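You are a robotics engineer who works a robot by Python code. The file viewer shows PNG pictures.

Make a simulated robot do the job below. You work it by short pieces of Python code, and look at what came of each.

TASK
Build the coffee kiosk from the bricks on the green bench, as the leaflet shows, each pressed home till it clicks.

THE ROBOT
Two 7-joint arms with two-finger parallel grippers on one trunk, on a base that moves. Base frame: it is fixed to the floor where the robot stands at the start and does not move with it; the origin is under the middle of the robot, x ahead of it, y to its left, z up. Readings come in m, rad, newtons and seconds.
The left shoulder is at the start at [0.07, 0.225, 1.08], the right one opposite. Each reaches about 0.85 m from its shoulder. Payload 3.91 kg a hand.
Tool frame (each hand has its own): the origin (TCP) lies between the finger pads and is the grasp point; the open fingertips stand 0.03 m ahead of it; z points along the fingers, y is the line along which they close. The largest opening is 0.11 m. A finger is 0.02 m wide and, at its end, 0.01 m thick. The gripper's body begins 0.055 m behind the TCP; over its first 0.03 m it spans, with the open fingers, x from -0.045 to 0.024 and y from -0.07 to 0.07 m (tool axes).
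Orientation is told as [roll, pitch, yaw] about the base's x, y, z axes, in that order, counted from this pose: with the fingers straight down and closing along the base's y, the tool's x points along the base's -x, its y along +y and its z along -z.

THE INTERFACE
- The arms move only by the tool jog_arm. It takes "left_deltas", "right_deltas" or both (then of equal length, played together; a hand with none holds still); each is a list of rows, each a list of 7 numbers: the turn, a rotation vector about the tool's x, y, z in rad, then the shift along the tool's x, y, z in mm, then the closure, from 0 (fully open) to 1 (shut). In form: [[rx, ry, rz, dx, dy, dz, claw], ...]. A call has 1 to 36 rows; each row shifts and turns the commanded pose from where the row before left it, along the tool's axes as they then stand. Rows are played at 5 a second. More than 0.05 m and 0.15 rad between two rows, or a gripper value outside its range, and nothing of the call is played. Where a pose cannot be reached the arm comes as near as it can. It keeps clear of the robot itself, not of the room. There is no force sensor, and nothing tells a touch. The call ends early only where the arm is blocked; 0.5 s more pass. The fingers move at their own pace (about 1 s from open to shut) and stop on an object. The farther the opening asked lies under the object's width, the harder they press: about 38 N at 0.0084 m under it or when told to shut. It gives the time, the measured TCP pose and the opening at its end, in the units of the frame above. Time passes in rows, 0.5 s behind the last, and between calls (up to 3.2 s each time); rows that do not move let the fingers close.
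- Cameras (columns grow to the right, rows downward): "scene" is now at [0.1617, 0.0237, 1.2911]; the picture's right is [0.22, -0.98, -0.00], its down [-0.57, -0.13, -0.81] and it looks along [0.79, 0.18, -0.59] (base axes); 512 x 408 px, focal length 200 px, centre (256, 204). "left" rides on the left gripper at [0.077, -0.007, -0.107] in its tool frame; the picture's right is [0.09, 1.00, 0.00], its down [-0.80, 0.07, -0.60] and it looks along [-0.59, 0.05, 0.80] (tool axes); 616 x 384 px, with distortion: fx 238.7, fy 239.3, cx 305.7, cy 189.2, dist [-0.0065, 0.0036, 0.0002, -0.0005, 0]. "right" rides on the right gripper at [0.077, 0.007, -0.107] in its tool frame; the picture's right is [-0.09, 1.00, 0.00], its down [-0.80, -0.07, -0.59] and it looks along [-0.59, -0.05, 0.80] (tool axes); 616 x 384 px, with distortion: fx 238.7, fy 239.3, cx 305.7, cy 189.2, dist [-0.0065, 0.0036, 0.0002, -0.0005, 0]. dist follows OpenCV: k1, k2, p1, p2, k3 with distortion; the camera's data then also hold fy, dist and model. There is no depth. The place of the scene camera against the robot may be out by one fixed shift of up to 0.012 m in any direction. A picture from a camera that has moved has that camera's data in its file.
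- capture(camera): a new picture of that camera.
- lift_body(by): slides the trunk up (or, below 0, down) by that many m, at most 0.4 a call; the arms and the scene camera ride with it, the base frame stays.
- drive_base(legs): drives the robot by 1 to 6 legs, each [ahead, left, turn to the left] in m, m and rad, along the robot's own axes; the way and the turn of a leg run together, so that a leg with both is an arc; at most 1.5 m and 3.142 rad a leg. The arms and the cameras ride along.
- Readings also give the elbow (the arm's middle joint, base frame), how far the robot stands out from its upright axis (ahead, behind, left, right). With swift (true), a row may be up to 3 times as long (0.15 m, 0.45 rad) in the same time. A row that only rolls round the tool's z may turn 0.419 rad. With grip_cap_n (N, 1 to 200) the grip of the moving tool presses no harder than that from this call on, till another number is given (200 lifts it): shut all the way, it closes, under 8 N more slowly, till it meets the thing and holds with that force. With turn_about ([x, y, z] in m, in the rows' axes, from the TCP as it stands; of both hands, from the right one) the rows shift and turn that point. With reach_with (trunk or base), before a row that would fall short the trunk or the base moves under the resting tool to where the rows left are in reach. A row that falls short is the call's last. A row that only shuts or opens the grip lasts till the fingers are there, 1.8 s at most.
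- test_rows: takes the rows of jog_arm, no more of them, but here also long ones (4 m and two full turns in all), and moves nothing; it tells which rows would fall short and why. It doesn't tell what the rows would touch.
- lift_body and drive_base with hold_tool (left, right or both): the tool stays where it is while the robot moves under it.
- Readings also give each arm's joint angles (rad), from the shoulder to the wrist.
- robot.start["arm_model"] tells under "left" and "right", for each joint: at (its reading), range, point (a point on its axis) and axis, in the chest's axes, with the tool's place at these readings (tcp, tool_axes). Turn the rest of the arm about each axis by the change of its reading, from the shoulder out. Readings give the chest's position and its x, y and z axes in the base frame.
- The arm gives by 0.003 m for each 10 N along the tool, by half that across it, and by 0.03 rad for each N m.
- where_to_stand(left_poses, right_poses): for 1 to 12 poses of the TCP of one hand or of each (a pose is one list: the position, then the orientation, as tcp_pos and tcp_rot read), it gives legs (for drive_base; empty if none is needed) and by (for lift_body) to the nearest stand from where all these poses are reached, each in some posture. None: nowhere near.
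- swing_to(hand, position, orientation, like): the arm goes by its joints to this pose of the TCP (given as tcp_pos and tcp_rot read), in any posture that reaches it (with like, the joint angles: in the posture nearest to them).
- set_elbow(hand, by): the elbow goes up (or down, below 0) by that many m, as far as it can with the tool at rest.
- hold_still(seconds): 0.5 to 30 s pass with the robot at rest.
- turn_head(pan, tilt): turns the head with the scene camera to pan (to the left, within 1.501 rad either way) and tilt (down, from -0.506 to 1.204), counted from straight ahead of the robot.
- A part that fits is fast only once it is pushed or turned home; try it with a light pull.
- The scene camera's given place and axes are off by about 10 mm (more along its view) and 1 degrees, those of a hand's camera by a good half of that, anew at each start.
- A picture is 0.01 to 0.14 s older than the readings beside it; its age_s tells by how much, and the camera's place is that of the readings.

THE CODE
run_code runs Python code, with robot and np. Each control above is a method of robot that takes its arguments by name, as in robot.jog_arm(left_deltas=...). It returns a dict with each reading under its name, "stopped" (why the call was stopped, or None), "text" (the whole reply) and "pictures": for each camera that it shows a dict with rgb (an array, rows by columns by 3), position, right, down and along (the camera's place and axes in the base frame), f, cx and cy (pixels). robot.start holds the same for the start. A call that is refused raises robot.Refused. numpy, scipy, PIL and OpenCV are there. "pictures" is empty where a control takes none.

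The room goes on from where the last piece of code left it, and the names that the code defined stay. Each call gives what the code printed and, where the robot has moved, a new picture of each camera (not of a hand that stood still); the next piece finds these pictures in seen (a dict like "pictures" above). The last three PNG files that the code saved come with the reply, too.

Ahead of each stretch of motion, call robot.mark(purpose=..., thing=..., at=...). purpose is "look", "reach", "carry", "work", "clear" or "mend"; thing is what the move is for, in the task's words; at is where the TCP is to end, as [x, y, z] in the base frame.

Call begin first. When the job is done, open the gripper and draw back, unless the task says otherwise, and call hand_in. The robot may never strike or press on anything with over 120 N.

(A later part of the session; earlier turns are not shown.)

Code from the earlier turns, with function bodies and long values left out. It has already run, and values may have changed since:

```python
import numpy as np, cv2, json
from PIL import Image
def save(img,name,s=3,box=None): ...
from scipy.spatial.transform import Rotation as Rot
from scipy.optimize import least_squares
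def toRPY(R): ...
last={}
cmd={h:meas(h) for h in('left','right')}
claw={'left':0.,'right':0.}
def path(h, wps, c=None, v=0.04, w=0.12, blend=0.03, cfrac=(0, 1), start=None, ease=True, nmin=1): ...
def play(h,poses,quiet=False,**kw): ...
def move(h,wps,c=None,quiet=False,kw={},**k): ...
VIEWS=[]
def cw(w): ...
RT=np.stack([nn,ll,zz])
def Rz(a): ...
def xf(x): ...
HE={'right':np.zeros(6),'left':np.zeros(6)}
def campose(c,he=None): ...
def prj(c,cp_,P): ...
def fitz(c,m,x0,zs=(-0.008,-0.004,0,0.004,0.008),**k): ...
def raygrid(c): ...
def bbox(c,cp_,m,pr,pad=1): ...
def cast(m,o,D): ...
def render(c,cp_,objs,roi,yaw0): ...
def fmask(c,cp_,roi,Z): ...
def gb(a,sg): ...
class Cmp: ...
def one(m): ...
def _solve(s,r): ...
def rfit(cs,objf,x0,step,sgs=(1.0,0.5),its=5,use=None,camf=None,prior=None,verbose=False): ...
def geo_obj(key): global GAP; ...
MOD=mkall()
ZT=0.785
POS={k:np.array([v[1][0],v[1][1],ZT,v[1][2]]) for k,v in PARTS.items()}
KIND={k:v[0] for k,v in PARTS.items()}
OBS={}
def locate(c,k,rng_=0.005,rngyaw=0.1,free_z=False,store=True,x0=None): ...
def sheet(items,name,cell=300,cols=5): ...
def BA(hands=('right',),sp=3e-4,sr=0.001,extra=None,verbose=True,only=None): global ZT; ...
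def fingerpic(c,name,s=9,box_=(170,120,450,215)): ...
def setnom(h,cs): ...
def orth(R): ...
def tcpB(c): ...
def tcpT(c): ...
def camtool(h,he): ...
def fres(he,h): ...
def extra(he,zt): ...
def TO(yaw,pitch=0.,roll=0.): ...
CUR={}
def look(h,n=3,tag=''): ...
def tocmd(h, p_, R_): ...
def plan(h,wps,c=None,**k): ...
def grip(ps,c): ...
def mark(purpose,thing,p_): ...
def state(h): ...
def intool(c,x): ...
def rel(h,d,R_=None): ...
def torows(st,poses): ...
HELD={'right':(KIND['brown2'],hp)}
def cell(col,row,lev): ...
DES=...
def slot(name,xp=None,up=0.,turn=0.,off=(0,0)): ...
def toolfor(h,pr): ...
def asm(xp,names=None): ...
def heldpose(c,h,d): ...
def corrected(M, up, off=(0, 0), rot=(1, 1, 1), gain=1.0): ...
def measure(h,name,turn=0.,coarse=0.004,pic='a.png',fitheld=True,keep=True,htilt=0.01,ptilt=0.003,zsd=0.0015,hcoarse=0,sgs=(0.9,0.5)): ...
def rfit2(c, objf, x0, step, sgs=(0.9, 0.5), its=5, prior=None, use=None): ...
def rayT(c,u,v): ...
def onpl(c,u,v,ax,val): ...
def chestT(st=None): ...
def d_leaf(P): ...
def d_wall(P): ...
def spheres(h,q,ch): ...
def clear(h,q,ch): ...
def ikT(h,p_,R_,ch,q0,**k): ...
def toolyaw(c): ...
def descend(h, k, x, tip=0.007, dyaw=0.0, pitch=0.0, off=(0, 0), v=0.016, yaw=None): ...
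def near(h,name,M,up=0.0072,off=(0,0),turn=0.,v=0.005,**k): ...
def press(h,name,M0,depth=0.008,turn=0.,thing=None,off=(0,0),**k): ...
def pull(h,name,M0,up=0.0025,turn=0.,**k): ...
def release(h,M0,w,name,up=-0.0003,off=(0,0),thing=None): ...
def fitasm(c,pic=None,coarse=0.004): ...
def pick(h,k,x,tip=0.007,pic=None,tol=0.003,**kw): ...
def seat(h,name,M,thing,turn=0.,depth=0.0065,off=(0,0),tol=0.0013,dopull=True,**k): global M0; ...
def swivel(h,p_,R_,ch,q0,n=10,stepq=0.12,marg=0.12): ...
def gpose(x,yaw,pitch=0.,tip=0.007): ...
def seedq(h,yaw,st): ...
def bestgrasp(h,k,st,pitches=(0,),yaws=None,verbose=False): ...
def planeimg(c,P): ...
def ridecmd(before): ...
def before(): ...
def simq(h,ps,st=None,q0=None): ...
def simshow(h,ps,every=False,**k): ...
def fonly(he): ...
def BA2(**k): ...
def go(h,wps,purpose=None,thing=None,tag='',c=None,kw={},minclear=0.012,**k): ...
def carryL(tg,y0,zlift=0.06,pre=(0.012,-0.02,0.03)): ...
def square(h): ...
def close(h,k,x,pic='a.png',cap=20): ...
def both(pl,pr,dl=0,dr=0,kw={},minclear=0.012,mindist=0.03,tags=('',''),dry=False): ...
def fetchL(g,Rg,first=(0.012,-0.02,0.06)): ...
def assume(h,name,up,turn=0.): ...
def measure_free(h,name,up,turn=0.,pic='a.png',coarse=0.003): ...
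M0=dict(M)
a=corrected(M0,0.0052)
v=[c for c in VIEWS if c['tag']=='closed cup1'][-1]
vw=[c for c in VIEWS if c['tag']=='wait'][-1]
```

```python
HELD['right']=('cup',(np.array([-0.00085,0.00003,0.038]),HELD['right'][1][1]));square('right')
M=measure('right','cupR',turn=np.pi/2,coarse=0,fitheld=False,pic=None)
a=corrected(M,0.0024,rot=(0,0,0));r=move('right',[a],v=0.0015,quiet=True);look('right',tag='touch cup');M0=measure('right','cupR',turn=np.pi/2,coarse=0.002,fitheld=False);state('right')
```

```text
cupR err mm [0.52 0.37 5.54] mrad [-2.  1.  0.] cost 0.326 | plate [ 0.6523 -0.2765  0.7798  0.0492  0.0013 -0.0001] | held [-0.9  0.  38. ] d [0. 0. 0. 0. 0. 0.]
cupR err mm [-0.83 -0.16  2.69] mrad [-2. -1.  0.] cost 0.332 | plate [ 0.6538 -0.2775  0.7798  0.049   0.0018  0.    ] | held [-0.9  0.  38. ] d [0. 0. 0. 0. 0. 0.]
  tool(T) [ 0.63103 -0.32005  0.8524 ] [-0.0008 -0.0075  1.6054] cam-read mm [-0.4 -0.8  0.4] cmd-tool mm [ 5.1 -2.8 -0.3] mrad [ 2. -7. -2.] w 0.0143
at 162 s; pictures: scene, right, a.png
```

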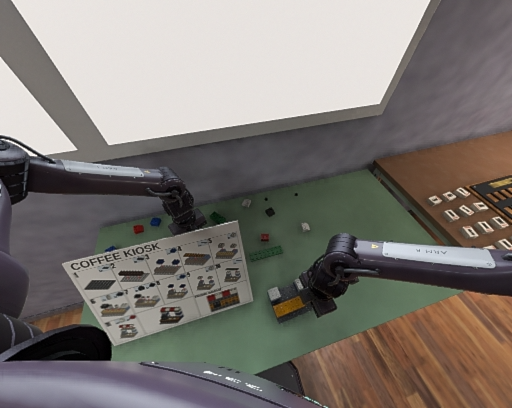

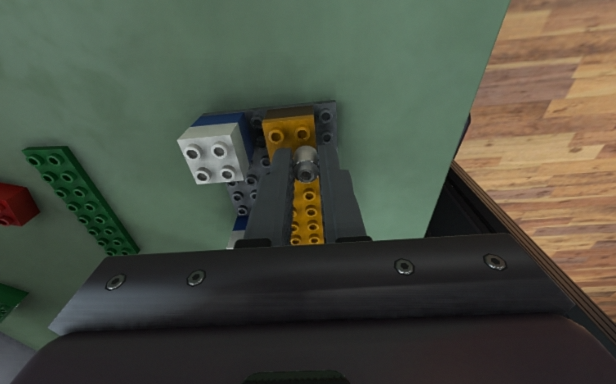

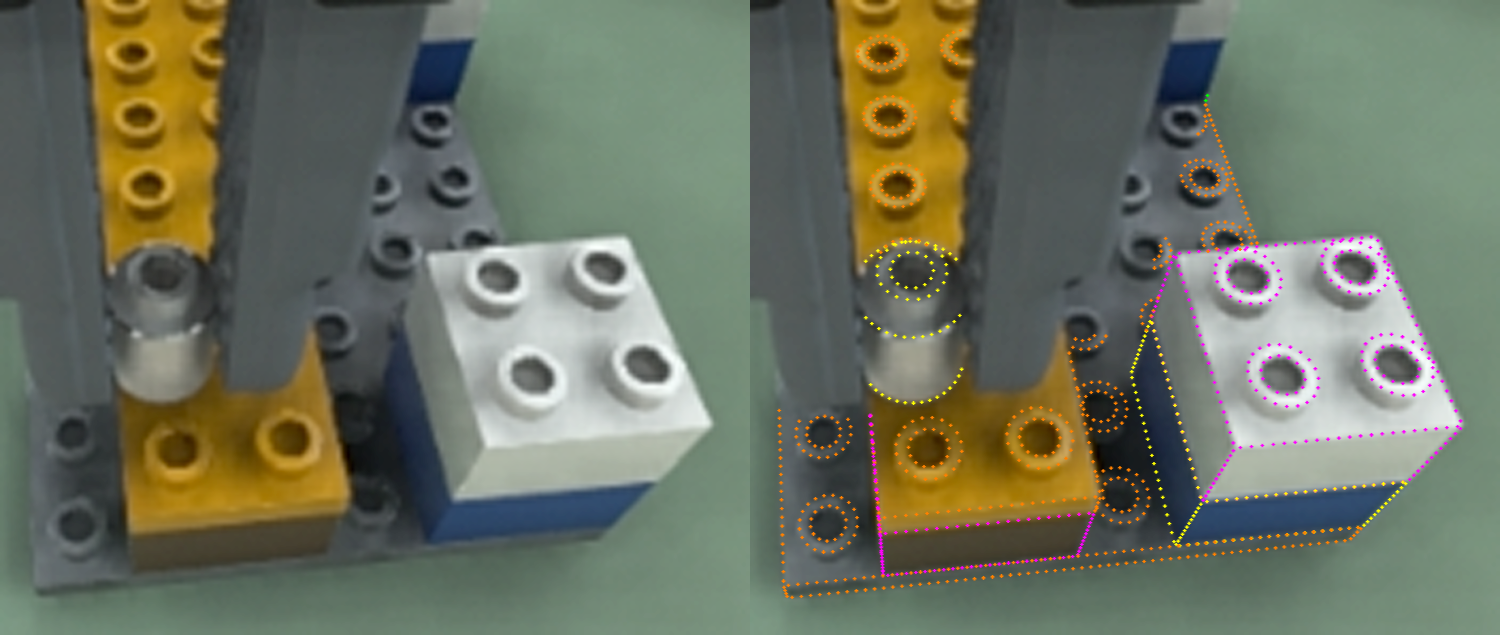

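```python
a=rel('right',[0.0003,0.0001,-0.001]);b=rel('right',[0.0003,0.0001,-0.004]);d=rel('right',[0.0003,0.0001,-0.007])
r=play('right',[(*a,1.),(*b,1.),(*d,1.)],quiet=True);look('right',tag='press cup');M=measure('right','cupR',turn=np.pi/2,coarse=0.002,fitheld=False);state('right')
```

```text
cupR err mm [-0.79 -0.19  2.57] mrad [-2. -2.  0.] cost 0.348 | plate [ 0.6536 -0.2775  0.7798  0.0472  0.0019 -0.0002] | held [-0.9  0.  38. ] d [0. 0. 0. 0. 0. 0.]
  tool(T) [ 0.63074 -0.32     0.85233] [-0.0023 -0.0077  1.607 ] cam-read mm [-0.5 -0.6  0.4] cmd-tool mm [ 5.7 -2.7 -7.2] mrad [ 1. -6. -3.] w 0.0143
at 163 s; pictures: scene, a.png
```

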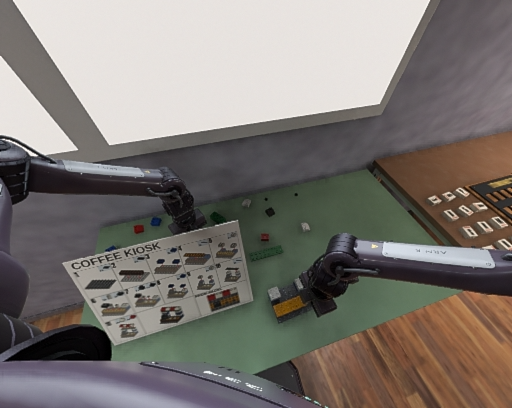

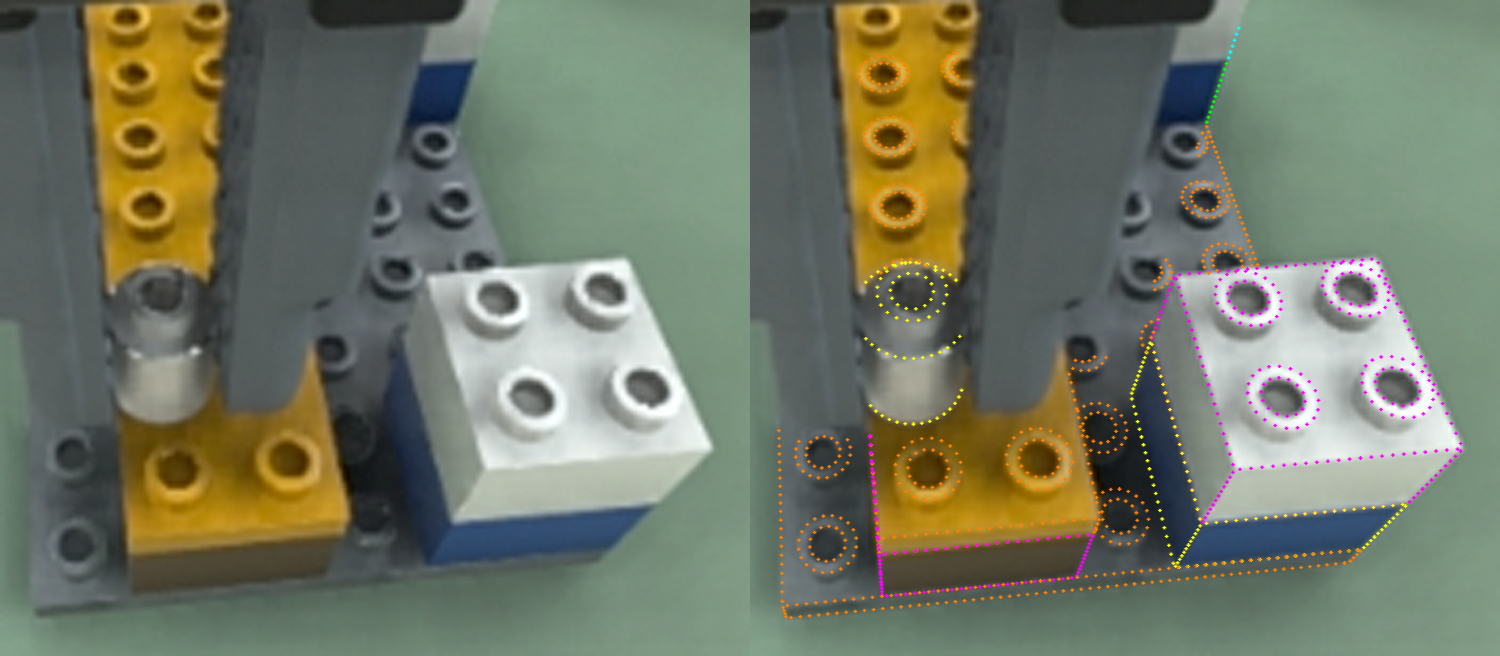

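```python
it=[]
for vid,ks in[(60,['ks','lid1','cup1']),(61,['ws1','ks','cup1']),(62,['ws1','ks','cup1'])]:
    v=VIEWS[vid]
    for k in ks:
        k2=k
        if k=='cup1' and vid==62: KIND['cup1b']='cup';POS['cup1b']=POS['cup1'].copy();k2='cup1b'
        x,cost=locate(v,k2,0.003,0.0,free_z=(k!='cup1'));print(vid,k2,x,cost);it.append((v,k2,x))
sheet(it,'a.png',290)
def BA3(sp=8e-4,sr=0.0025):
    hands=('right','left');keys=list(OBS);ks=sorted({k for _,k in keys});vs=sorted({i for i,_ in keys})
    x0=np.r_[ZT,np.concatenate([POS[k][[0,1,3]] for k in ks]),np.zeros(6*len(vs))]
    def un(x): return x[0],{k:x[1+3*i:4+3*i] for i,k in enumerate(ks)},{v:x[1+3*len(ks)+6*i:][:6] for i,v in enumerate(vs)}
    def res(x):
        zt,ps,dv=un(x);r=[]
        for (i,k) in keys:
            P,uv,cost=OBS[(i,k)];c=VIEWS[i];pr=xf([ps[k][0],ps[k][1],zt,ps[k][2]]);r.append((prj(c,campose(c,HE[c['h']]+dv[i]),P@pr[1].T+pr[0])-uv).ravel()/(0.2*max(1,len(P)/3)**0.5))
        for v in vs: r.append(dv[v]/np.r_[[sp]*3,[sr]*3])
        r.append([(ps[k][2]-POS[k][3])/0.3 for k in ks]);return np.concatenate(r)
    s_=least_squares(res,x0,x_scale=1e-3,loss='soft_l1',f_scale=2.);return un(s_.x)
zt,ps_,dv=BA3();print(zt)
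for vid,k in[(61,'cup1'),(62,'cup1b')]:
    v=VIEWS[vid];cp_=campose(v,HE['right']+dv[vid]);ct=camtool('right',HE['right']);P=np.array([ps_[k][0],ps_[k][1],zt]);Rt=cp_[1]@ct[1].T
    print(vid,(dv[vid]*1e3).round(1),'cup in tool',((ct[0]+ct[1]@(cp_[1].T@(P-cp_[0])))*1e3).round(2),'tool rpy',toRPY(Rt).round(4))
```

```text
60 ks [ 1.01168 -0.33277  0.77819  0.28324] 0.24
60 lid1 [ 1.09146 -0.34117  0.77895  0.     ] 0.171
60 cup1 [ 0.83604 -0.3983   0.77924  0.     ] 0.258
61 ws1 [ 0.89517 -0.44815  0.779    1.44734] 0.333
61 ks [ 1.00957 -0.33313  0.77985  0.28314] 0.218
61 cup1 [ 0.83476 -0.39752  0.77924  0.     ] 0.26
62 ws1 [ 0.8963  -0.4477   0.77817  1.4508 ] 0.347
62 ks [ 1.01081 -0.33257  0.77849  0.28226] 0.213
62 cup1b [ 0.83555 -0.39726  0.77924  0.     ] 0.385
0.778994526260538
61 [-0.4  0.   0.1  1.5  0.5  2. ] cup in tool [-0.46  1.48 37.48] tool rpy [0.0018 0.0099 1.5903]
62 [ 0.9 -0.1 -1.  -0.2 -0.8  1.6] cup in tool [-0.66 -0.07 37.6 ] tool rpy [ 0.0039 -0.0073  1.5938]
at 163 s; pictures: a.png
```

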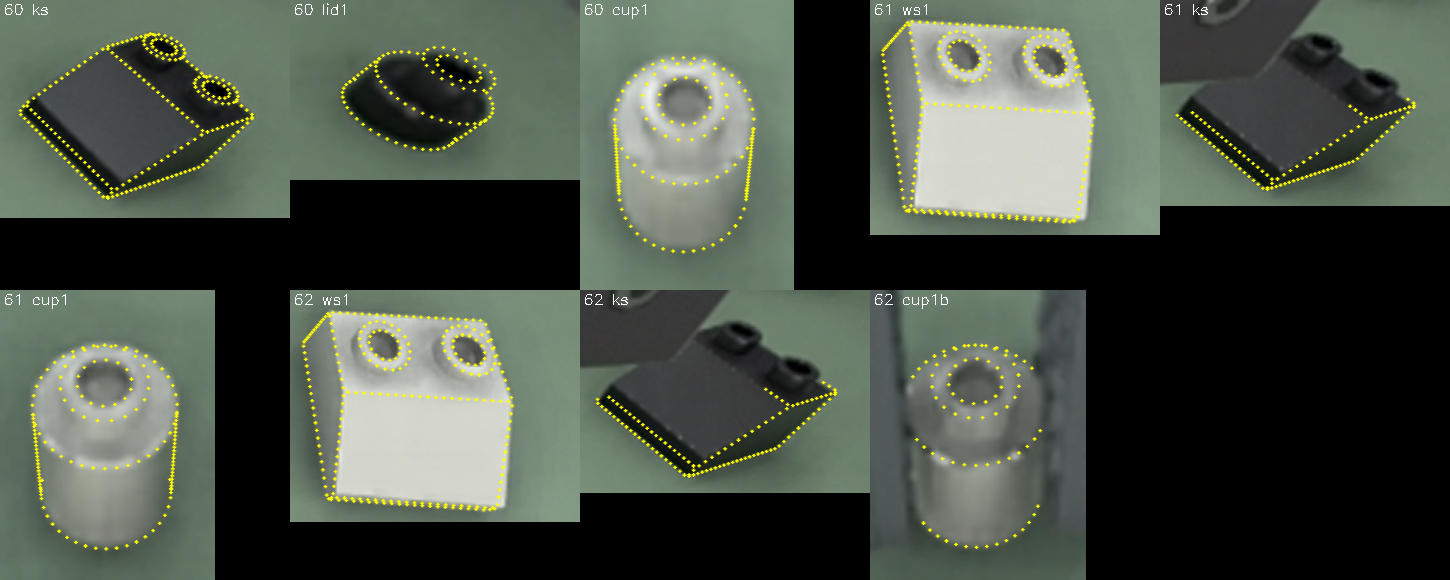

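```python
OBS.pop((62,'cup1b'),None);POS.pop('cup1b');
HELD['right']=('cup',(np.array([-0.00066,0.0,0.0376]),HELD['right'][1][1]))
def twist(h,ang,n,dp=(0,0,0)):
    p0,R0_=cmd[h];ctr=p0+R0_@HELD[h][1][0];out=[]
    for i in range(1,n+1):
        dR=Rz(ang*i/n);out.append((ctr+dR@(p0-ctr)+RT.T@np.array(dp)*i/n,dR@R0_,claw[h]))
    return out
a=rel('right',[0.0002,0.0002,0.0062]);r=play('right',[(*a,1.),(*a,1.)],quiet=True);look('right',tag='ease');M=measure('right','cupR',turn=np.pi/2,coarse=0.002,fitheld=False,pic=None)
r=play('right',twist('right',0.4,5,(0,0,-0.003)),quiet=True);look('right',tag='twist');M=measure('right','cupR',turn=np.pi/2,coarse=0.003,fitheld=False);state('right')
```

```text
cupR err mm [-0.79 -0.31  2.92] mrad [-4.  1.  0.] cost 0.343 | plate [ 0.6545 -0.2777  0.7802  0.047   0.0006 -0.0007] | held [-0.7  0.  37.6] d [0. 0. 0. 0. 0. 0.]
cupR err mm [-0.15 -2.08  3.12] mrad [-3. -1.  0.] cost 0.341 | plate [ 0.6521 -0.2764  0.7794  0.0559  0.0003 -0.    ] | held [-0.7  0.  37.6] d [0. 0. 0. 0. 0. 0.]
  tool(T) [ 0.63065 -0.32054  0.8521 ] [ 0.0001 -0.0051  1.9972] cam-read mm [-2.4 -1.6 -1.3] cmd-tool mm [ 6.4 -2.  -3.8] mrad [ 7. -6.  7.] w 0.0143
at 165 s; pictures: scene, right, a.png
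```

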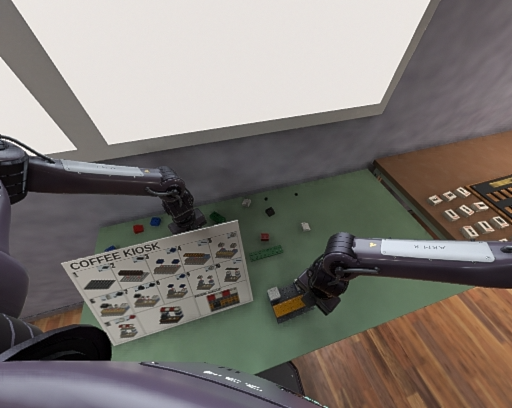

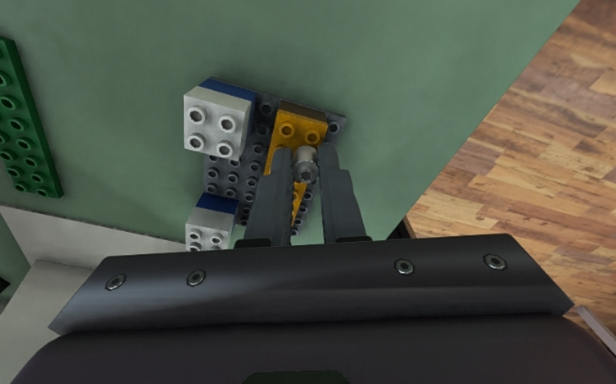

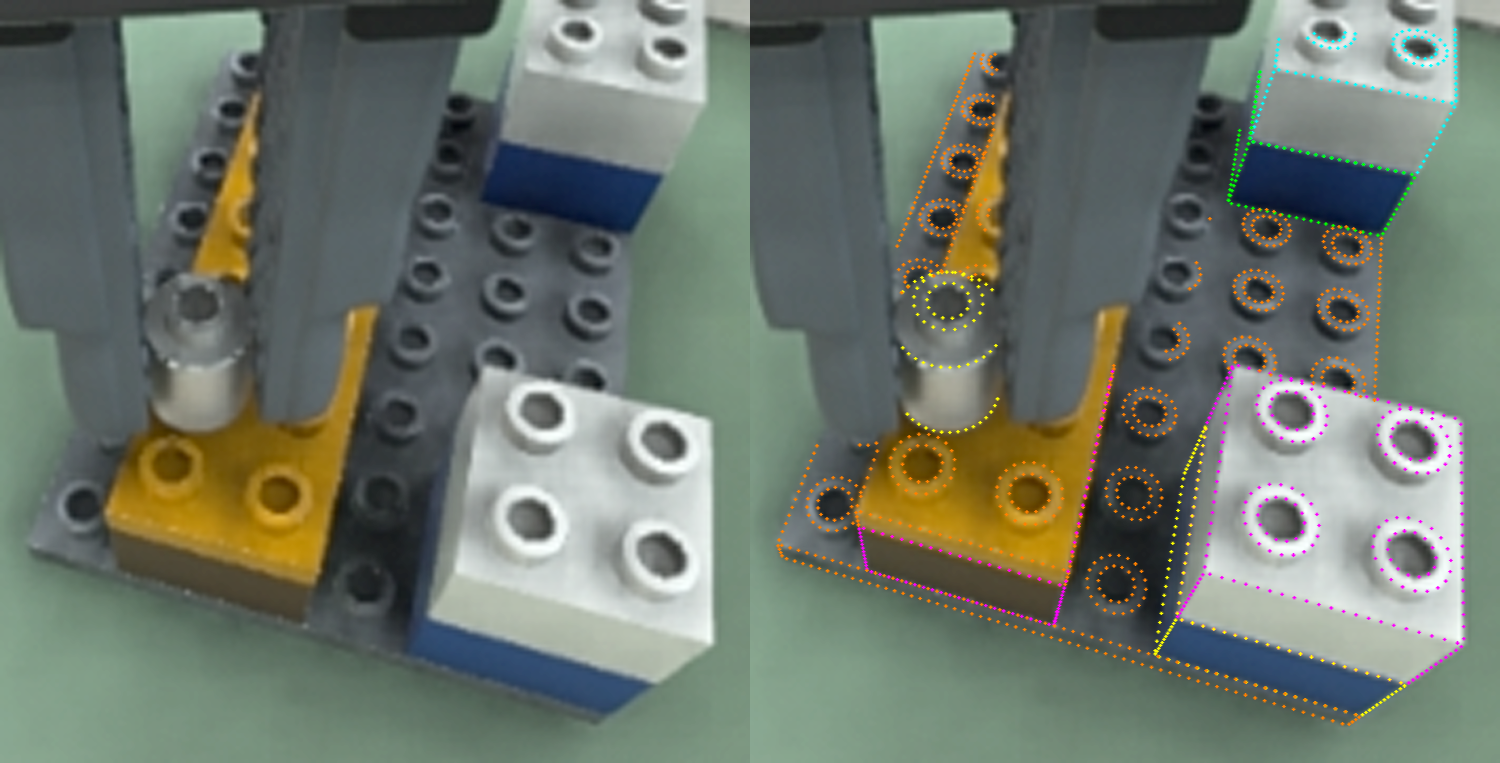

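```python
def cupm(tag,pic=None,name='cupR',h='right',turn=np.pi/2): look(h,tag=tag);return measure(h,name,turn=turn,coarse=0.003,fitheld=False,pic=pic)
Mu=dict(M);Mu['e']=M['e'].copy();Mu['e'][2]-=0.0035
r=move('right',[rel('right',[0,0,0.007]),corrected(Mu,0.019,rot=(0,0,0))],v=0.01,blend=0,quiet=True)
r=move('right',[rel('right',[0,0,-0.007])],v=0.005,quiet=True);M=cupm('again 12')
r=move('right',[corrected(M,0.0058,rot=(0,0,0))],v=0.003,quiet=True);M=cupm('again 6','a.png')
```

```text
cupR err mm [-0.62  0.67 12.09] mrad [-3.  2.  0.] cost 0.354 | plate [ 0.6531 -0.2769  0.7788  0.045   0.0012 -0.0001] | held [-0.7 -0.  37.6] d [0. 0. 0. 0. 0. 0.]
cupR err mm [0.24 0.41 4.76] mrad [-2.  2.  0.] cost 0.349 | plate [ 0.6527 -0.2765  0.7799  0.0454  0.003   0.0001] | held [-0.7  0.  37.6] d [0. 0. 0. 0. 0. 0.]
at 168 s; pictures: scene, a.png
```

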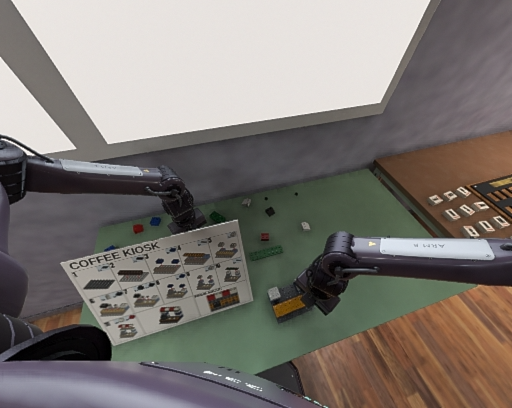

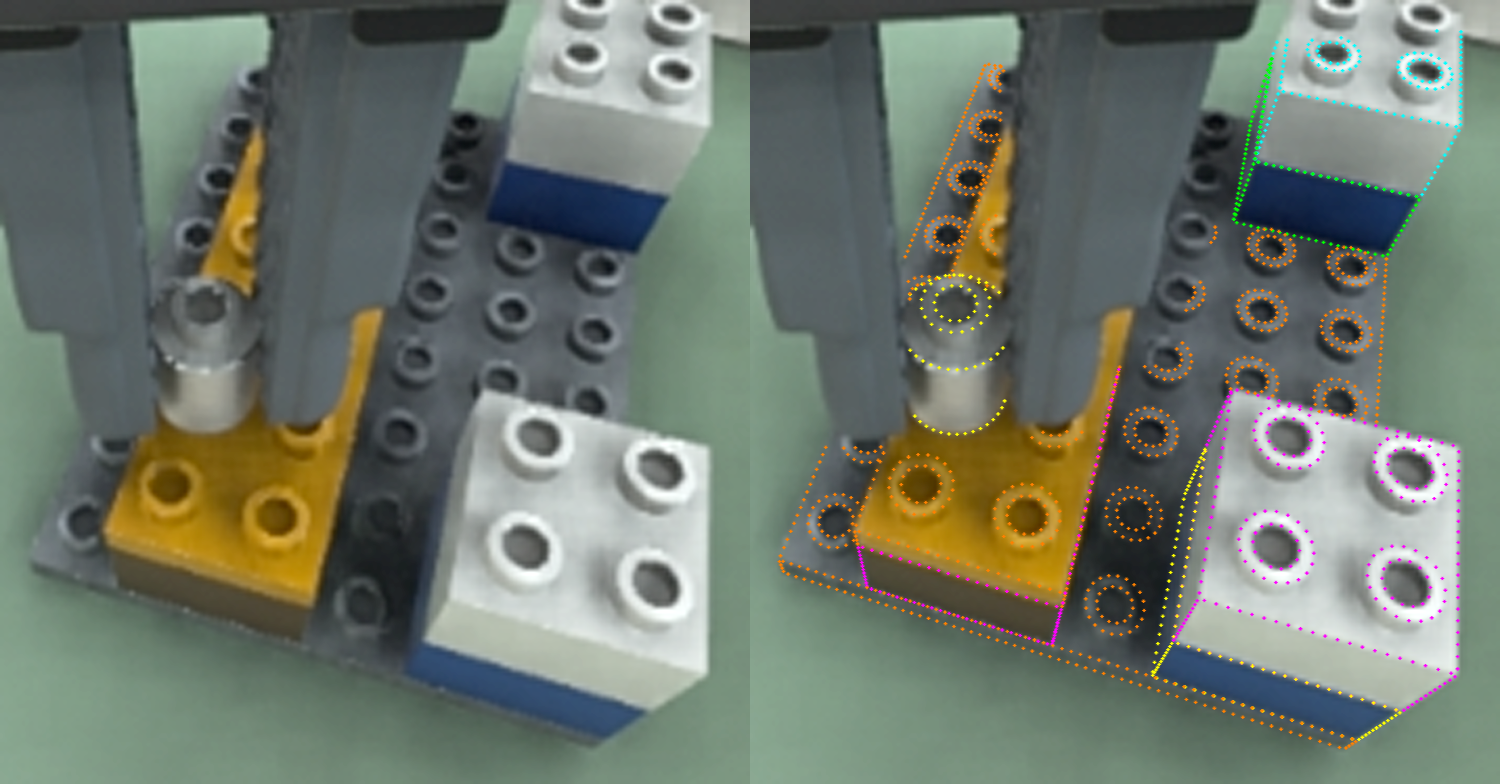

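```python
import inspect, time
for k,v in DES.items(): print(k,v)
print(KIND); print({k:np.round(v,4).tolist() for k,v in POS.items()})
for k,m in MOD.items(): print(k,{a:(b if np.isscalar(b) else np.shape(b) if not isinstance(b,list) else len(b)) for a,b in m.items()})
print(last)
print(robot.start['text'][:3000])
```

```text
brownR ('b24', array([-0.016 , -0.032 ,  0.0064]), 1.5707963267948966, 1)
brownL ('b24', array([-0.016 ,  0.032 ,  0.0064]), 1.5707963267948966, 1)
blueL1 ('b22', array([0.032 , 0.048 , 0.0064]), 0, 2)
blueR1 ('b22', array([ 0.032 , -0.048 ,  0.0064]), 0, 2)
orange ('p28', array([-0.016 ,  0.    ,  0.0256]), 1.5707963267948966, 3)
whiteL1 ('b22', array([0.032 , 0.048 , 0.0256]), 0, 4)
whiteR1 ('b22', array([ 0.032 , -0.048 ,  0.0256]), 0, 4)
k22 ('b22', array([-0.016,  0.032,  0.032]), 0, 5)
cupL ('cup', array([-0.024, -0.008,  0.032]), 0, 4)
cupR ('cup', array([-0.024, -0.04 ,  0.032]), 0, 4)
lidL ('lid', array([-0.024 , -0.008 ,  0.0512]), 0, 5)
lidR ('lid', array([-0.024 , -0.04  ,  0.0512]), 0, 5)
ks ('slope', array([-0.016 ,  0.032 ,  0.0512]), 0, 5)
blueL2 ('b22', array([0.032 , 0.048 , 0.0448]), 0, 2)
blueR2 ('b22', array([ 0.032 , -0.048 ,  0.0448]), 0, 2)
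whiteL2 ('b22', array([0.032, 0.048, 0.064]), 0, 4)
whiteR2 ('b22', array([ 0.032, -0.048,  0.064]), 0, 4)
green ('p28', array([0.032 , 0.    , 0.0832]), 1.5707963267948966, 6)
s0 ('slope', array([0.032 , 0.048 , 0.0896]), 0, 7)
s1 ('slope', array([0.032 , 0.016 , 0.0896]), 0, 4)
s2 ('slope', array([ 0.032 , -0.016 ,  0.0896]), 0, 7)
s3 ('slope', array([ 0.032 , -0.048 ,  0.0896]), 0, 4)
{'base': 'base', 'brown1': 'b24', 'brown2': 'b24', 'white1': 'b22', 'blue1': 'b22', 'green': 'p28', 'cup1': 'cup', 'rs1': 'slope', 'ws1': 'slope', 'orange': 'p28', 'ks': 'slope', 'lid1': 'lid', 'lid2': 'lid', 'ws2': 'slope', 'g24': 'b24', 'white2': 'b22', 'r22': 'b22', 'k22': 'b22', 'white3': 'b22', 'white4': 'b22', 'blue2': 'b22', 'blue3': 'b22', 'blue4': 'b22', 'rs2': 'slope', 'cup2': 'cup', 'cup1b': 'cup'}
{'base': [0.6527, -0.2765, 0.7799, 0.0454], 'brown1': [0.6148, 0.0121, 0.7792, 1.4642], 'brown2': [1.0174, -0.2442, 0.7792, 1.2692], 'white1': [0.7467, -0.2182, 0.7792, -0.2201], 'blue1': [0.7603, -0.3573, 0.7792, -0.3994], 'green': [0.8357, -0.2555, 0.7792, 1.5557], 'cup1': [0.8347, -0.3973, 0.7792, 0.0], 'rs1': [0.9014, -0.2713, 0.7792, 2.8271], 'ws1': [0.8948, -0.4491, 0.7792, 1.4464], 'orange': [1.017, -0.4341, 0.7792, 0.0406], 'ks': [1.0102, -0.3336, 0.7792, 0.2849], 'lid1': [1.0899, -0.3421, 0.7792, 0.0], 'lid2': [1.0762, -0.488, 0.7792, 0.0], 'ws2': [1.0914, -0.2462, 0.7792, -2.2532], 'g24': [1.0442, -0.1077, 0.7792, 0.6544], 'white2': [1.034, -0.0203, 0.7792, 0.2294], 'r22': [1.005, 0.0524, 0.7792, -0.2395], 'k22': [0.942, -0.0127, 0.7792, 0.4203], 'white3': [0.9332, 0.0606, 0.7792, 1.2218], 'white4': [0.9302, 0.1335, 0.7792, 0.7928], 'blue2': [1.1011, 0.144, 0.7792, 1.2208], 'blue3': [0.9941, 0.2359, 0.7792, 0.3648], 'blue4': [1.0092, 0.3032, 0.7792, 0.3978], 'rs2': [1.0859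, 0.2111, 0.7792, 1.732], 'cup2': [0.9351, 0.2886, 0.7792, 0.0]}
b24 {'P': (572, 3), 'Tn': (572, 3), 'K': (572,), 'So': 9, 'h': 0.0192, 'kind': 'brick', 'nx': 4, 'ny': 2, 'cyl': 0, 'st': 8}
b22 {'P': (352, 3), 'Tn': (352, 3), 'K': (352,), 'So': 5, 'h': 0.0192, 'kind': 'brick', 'nx': 2, 'ny': 2, 'cyl': 0, 'st': 4}
p28 {'P': (984, 3), 'Tn': (984, 3), 'K': (984,), 'So': 17, 'h': 0.0064, 'kind': 'plate', 'nx': 8, 'ny': 2, 'cyl': 0, 'st': 16}
base {'P': (2240, 3), 'Tn': (2240, 3), 'K': (2240,), 'So': 49, 'h': 0.0064, 'kind': 'plate', 'nx': 6, 'ny': 8, 'cyl': 0, 'st': 48}
slope {'P': (291, 3), 'Tn': (291, 3), 'K': (291,), 'So': 3, 'h': 0.0192, 'kind': 'slope', 'nx': 2, 'ny': 2, 'cyl': 0, 'st': 2}
cup {'P': (114, 3), 'Tn': (114, 3), 'K': (114,), 'So': 2, 'h': 0.0192, 'kind': 'cup', 'nx': 1, 'ny': 1, 'cyl': 1, 'st': 1}
lid {'P': (114, 3), 'Tn': (114, 3), 'K': (114,), 'So': 2, 'h': 0.0064, 'kind': 'lid', 'nx': 1, 'ny': 1, 'cyl': 1, 'st': 1}
{'stopped': None, 'time': 168.1, 'left_tcp_pos': [0.885, 0.3279, 0.8579], 'left_tcp_rot': [0.006, -0.003, -2.362], 'left_gripper_width': 0.0458, 'left_joint angles': [1.457, 1.016, -2.122, 1.632, -0.916, -0.098, 0.031], 'left_elbow': [0.7278, 0.5012, 1.2959], 'right_tcp_pos': [0.7064, -0.0699, 0.8533], 'right_tcp_rot': [-0.001, -0.006, 2.367], 'right_gripper_width': 0.0143, 'right_joint angles': [1.419, 0.431, -2.147, 1.861, -0.981, -0.302, 0.358], 'right_elbow': [0.6525, -0.3091, 1.2756], 'trunk travel left (down, up)': [-0.824, 0.116], 'robot x, y, heading': [0.3931, 0.0963, -0.227], 'stands out': [0.491, 0.265, 0.548, 0.407], 'chest position': [0.3965, 0.0945, 1.3262], 'chest axes': [[0.9751, -0.2215, -0.0039], [0.2215, 0.9752, -0.0011], [0.0041, 0.0002, 1.0]], 'head pan, tilt': [0.3, 0.901], 'arm_model': {'left': {'at': array([ 2.47959,  0.4756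 , -2.14326,  1.63799, -1.46171,  0.76986,  2.53945]), 'range': array([[-1.15192,  2.96706],
       [-0.40143,  2.56563],
       [-2.56563,  2.56563],
       [ 0.03491,  2.51327],
       [-1.46608,  1.46608],
       [-2.00713,  2.00713],
       [-3.00197,  3.00197]]), 'point': array([[0.066 , 0.1553, 0.0004],
       [0.066 , 0.2253, 0.0004],
       [0.115 , 0.2665, 0.0637],
       [0.2425, 0.3478, 0.2108],
       [0.4326, 0.1346, 0.2037],
       [0.476 , 0.1642, 0.1501],
       [0.4763, 0.1642, 0.0951]]), 'axis': array([[ 0.     , -1.     ,  0.0003 ],
       [-0.79101,  0.0002 ,  0.61181],
       [-0.54392, -0.45801, -0.70312],
       [ 0.51318,  0.48138, -0.71057],
       [-0.5873 , -0.4068 , -0.6997 ],
       [-0.5663 ,  0.82419, -0.0039 ],
       [-0.0064 ,  0.0003 ,  0.99998]]), 'slides': [False, False, False, False, False, False, False], 'tcp': array([ 0.4772,  0.1641, -0.0399]), 'tool_axes': array([[-1.    ,  0.0001, -0.0064],
       [ 0.0001,  1.    , -0.0003],
       [ 0.0064, -0.0003, -1.    ]])}, 'right': {'at': array([ 2.62794,  0.747  , -2.12633,  2.05041, -1.46241,  0.74473,  2.69898]), 'range': array([[-1.15192,  2.96706],
       [-0.40143,  2.56563],
       [-2.56563,  2.56563],
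       [ 0.03491,  2.51327],
       [-1.46608,  1.46608],
       [-2.00713,  2.00713],
       [-3.00197,  3.00197]]), 'point': array([[ 0.066 , -0.1547,  0.0005],
       [ 0.066 , -0.2247,  0.0005],
       [ 0.0982, -0.2858,  0.0582],
       [ 0.1883, -0.416 ,  0.1976],
       [ 0.342 , -0.1753,  0.1892],
       [ 0.3883, -0.1972,  0.1344],
       [ 0.3886, -0.1972,  0.0794]]), 'axis': array([[ 0.     , -1.     ,  0.0003 ],
       [ 0.87279, -0.0001 , -0.48809],
       [ 0.3582 , -0.6792 ,  0.6406 ],
       [-0.56658,  0.38719,  0.72737],
       [ 0.6602 , -0.3149 ,  0.6819 ],
       [ 0.42892,  0.90334,  0.0019 ],
       [ 0.0059 , -0.0007 , -0.99998]]), 'slides': [False, False, False, False, False, False, False], 'tcp': array([ 0.3894, -0.1973, -0.0556]), 'tool_axes': array([[-1.    ,  0.0007, -0.0059],
       [ 0.0007,  1.    , -0.0007],
       [ 0.0059, -0.0007, -1.    ]])}}, "left joints allow a turn about the tool's z of": [3.142, -3.142], 'cut short': 'leg 1', "right joints allow a turn about the tool's z of": [2.967, -3.491]}
time: 0.0
left_tcp_pos: [0.4853, 0.1634, 1.0356]
left_tcp_rot: [-0.001, 0.002, 0.002]
left_gripper_width: 0.1101
left_joint angles: [2.48, 0.475, -2.143, 1.639, -1.461, 0.77, 2.539]
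left_elbow: [0.2489, 0.3493, 1.2911]
right_tcp_pos: [0.3977, -0.1978, 1.0205]
right_tcp_rot: [-0.001, -0.001, -0.001]
right_gripper_width: 0.1101
right_joint angles: [2.628, 0.747, -2.126, 2.051, -1.463, 0.745, 2.698]
right_elbow: [0.1928, -0.4172, 1.2766]
trunk travel left (down, up): [-0.575, 0.365]
robot x, y, heading: [-0.001, 0.0013, 0.001]
stands out: [0.537, 0.265, 0.425, 0.493]
chest position: [0.0045, -0.0001, 1.0797]
chest axes: [[1.0, 0.0, -0.0037], [0.0, 1.0, 0.0003], [0.0037, -0.0003, 1.0]]
head pan, tilt: [0.222, 0.625]
at 168 s; pictures: none, as the robot has not moved
```

```python
M=cupm('hover again',pic='a.png')
c=CUR['right'];Image.fromarray(cv2.resize(c['rgb'],None,fx=2,fy=2,interpolation=cv2.INTER_CUBIC)[::-1,::-1]).save('b.png')
s=robot.capture(camera='scene')['pictures']['scene'];Image.fromarray(cv2.resize(s['rgb'],None,fx=2.5,fy=2.5,interpolation=cv2.INTER_CUBIC)).save('c.png')
state('right')
import glob,os
print(sorted(glob.glob('*.png')))
```

```text
cupR err mm [0.25 0.42 4.74] mrad [-2.  2.  0.] cost 0.347 | plate [ 0.6527 -0.2765  0.78    0.0455  0.003   0.0003] | held [-0.7  0.  37.6] d [0. 0. 0. 0. 0. 0.]
  tool(T) [ 0.63122 -0.31814  0.85418] [ 0.0014 -0.0087  1.9998] cam-read mm [-3.1 -0.9  0.9] cmd-tool mm [ 6.5 -3.   0.2] mrad [ 4. -8.  4.] w 0.0143
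['a.png', 'b.png', 'c.png']
at 168 s; pictures: a.png, b.png, c.png
```

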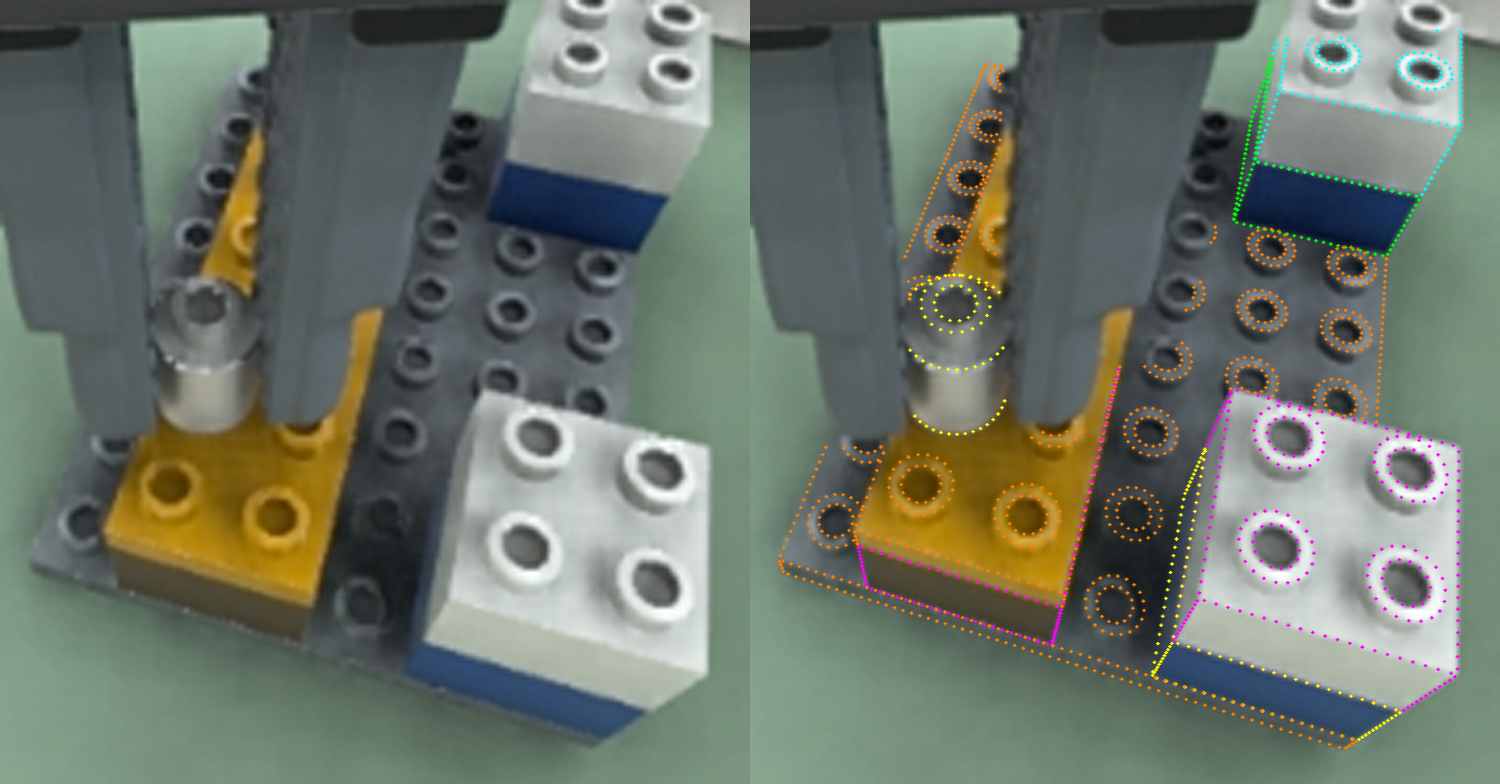

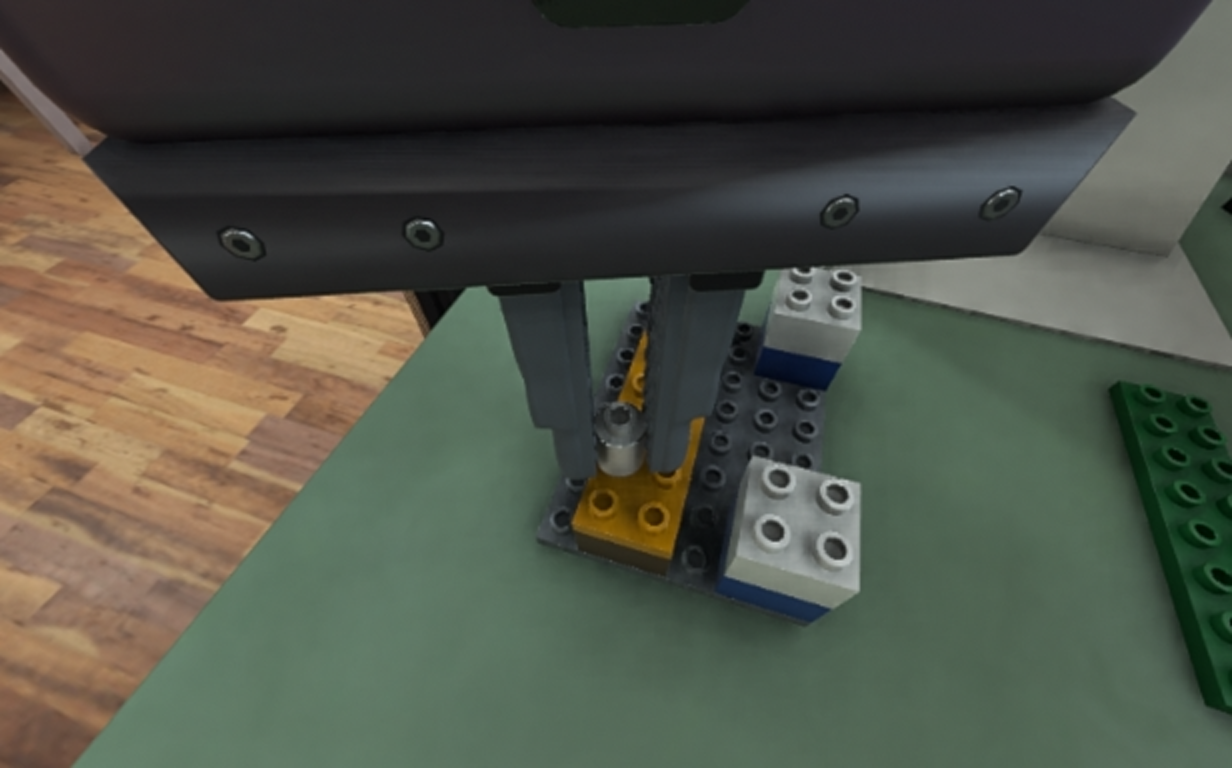

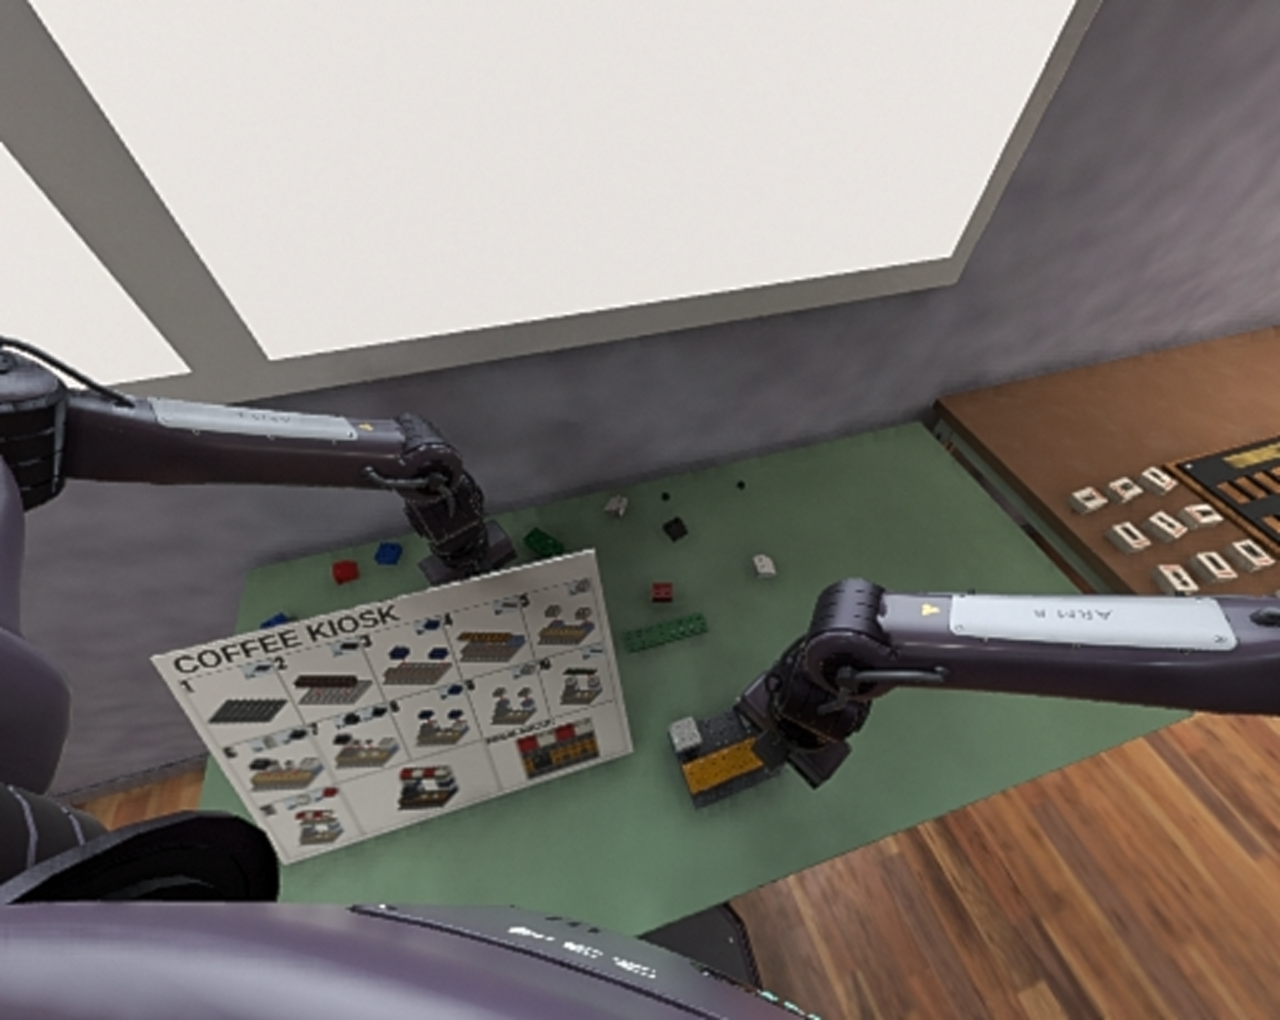

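```python
M0=M
mark('work','white cup',toolfor('right',slot('cupR',turn=np.pi/2))[0])
a=corrected(M0,0.0022,rot=(0,0,0),gain=0.6)
r=play('right',path('right',[a],v=0.002,ease=False,nmin=2),quiet=True)
M=cupm('touch after rearm',pic='a.png');state('right')
```

```text
cupR err mm [0.52 0.22 3.18] mrad [-4.  1.  0.] cost 0.335 | plate [ 0.6532 -0.2765  0.7809  0.0465  0.0017  0.0006] | held [-0.7  0.  37.6] d [0. 0. 0. 0. 0. 0.]
  tool(T) [ 0.6321  -0.31817  0.85359] [ 0.0025 -0.0064  2.0007] cam-read mm [-1.2 -0.5  0.9] cmd-tool mm [ 5.5 -3.2 -1.7] mrad [ 7. -9.  3.] w 0.0143
at 169 s; pictures: scene, a.png
```

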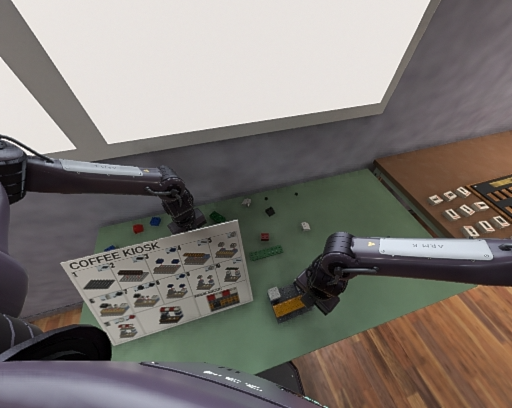

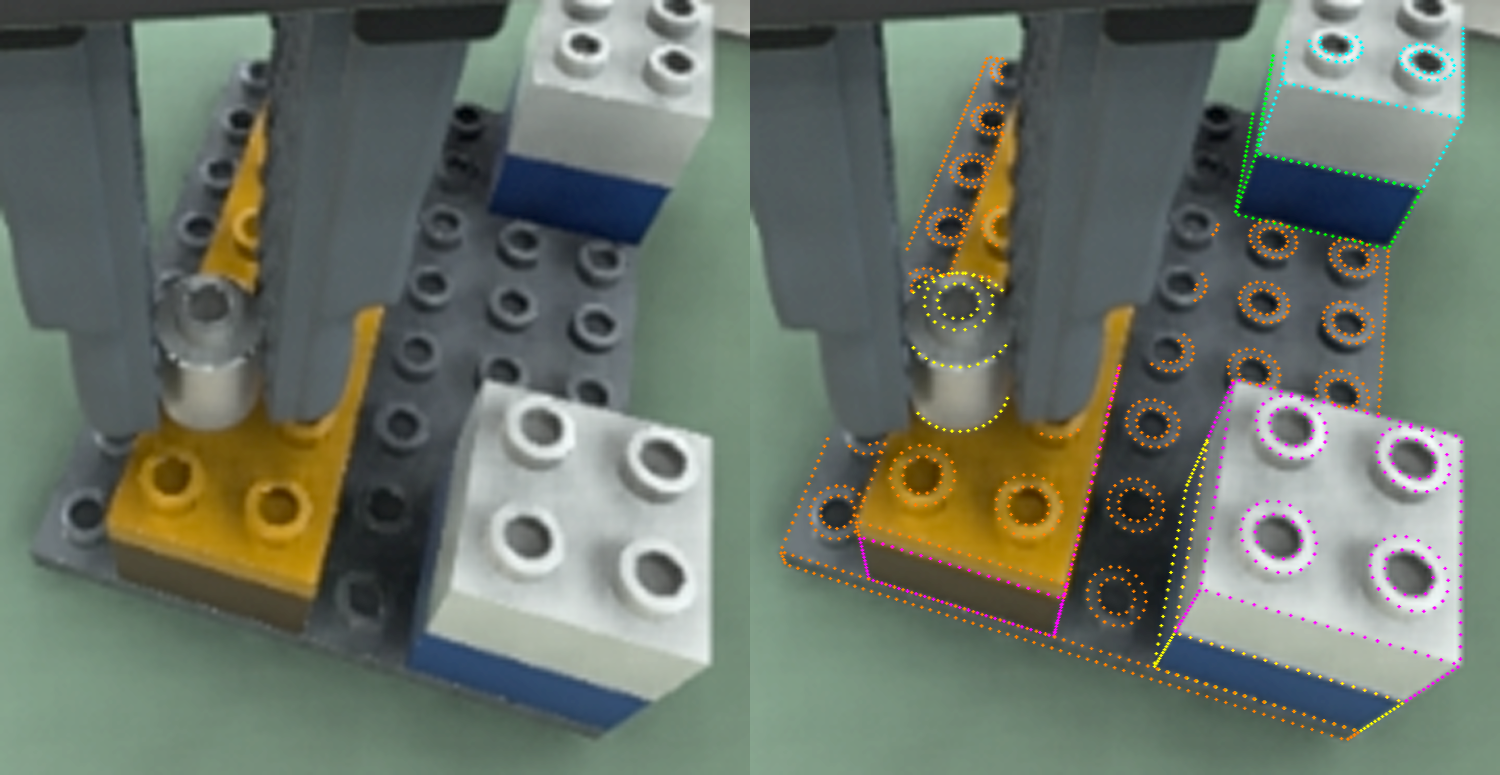

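```python
Mt=M
a=rel('right',(-0.0004,-0.0001,-0.0085))
r=play('right',path('right',[a],v=0.003,ease=False,nmin=2),quiet=True)
M=cupm('press after rearm',pic='a.png');state('right')
```

```text
cupR err mm [0.6  0.13 3.04] mrad [-4.  3.  0.] cost 0.338 | plate [ 0.6527 -0.2766  0.7804  0.0449  0.0024  0.0007] | held [-0.7  0.  37.6] d [0. 0. 0. 0. 0. 0.]
  tool(T) [ 0.63172 -0.31836  0.85297] [ 0.0043 -0.0076  2.0001] cam-read mm [-1.7 -0.8  0.5] cmd-tool mm [ 5.4 -3.1 -9.6] mrad [  6. -11.   4.] w 0.0143
at 170 s; pictures: scene, a.png
```

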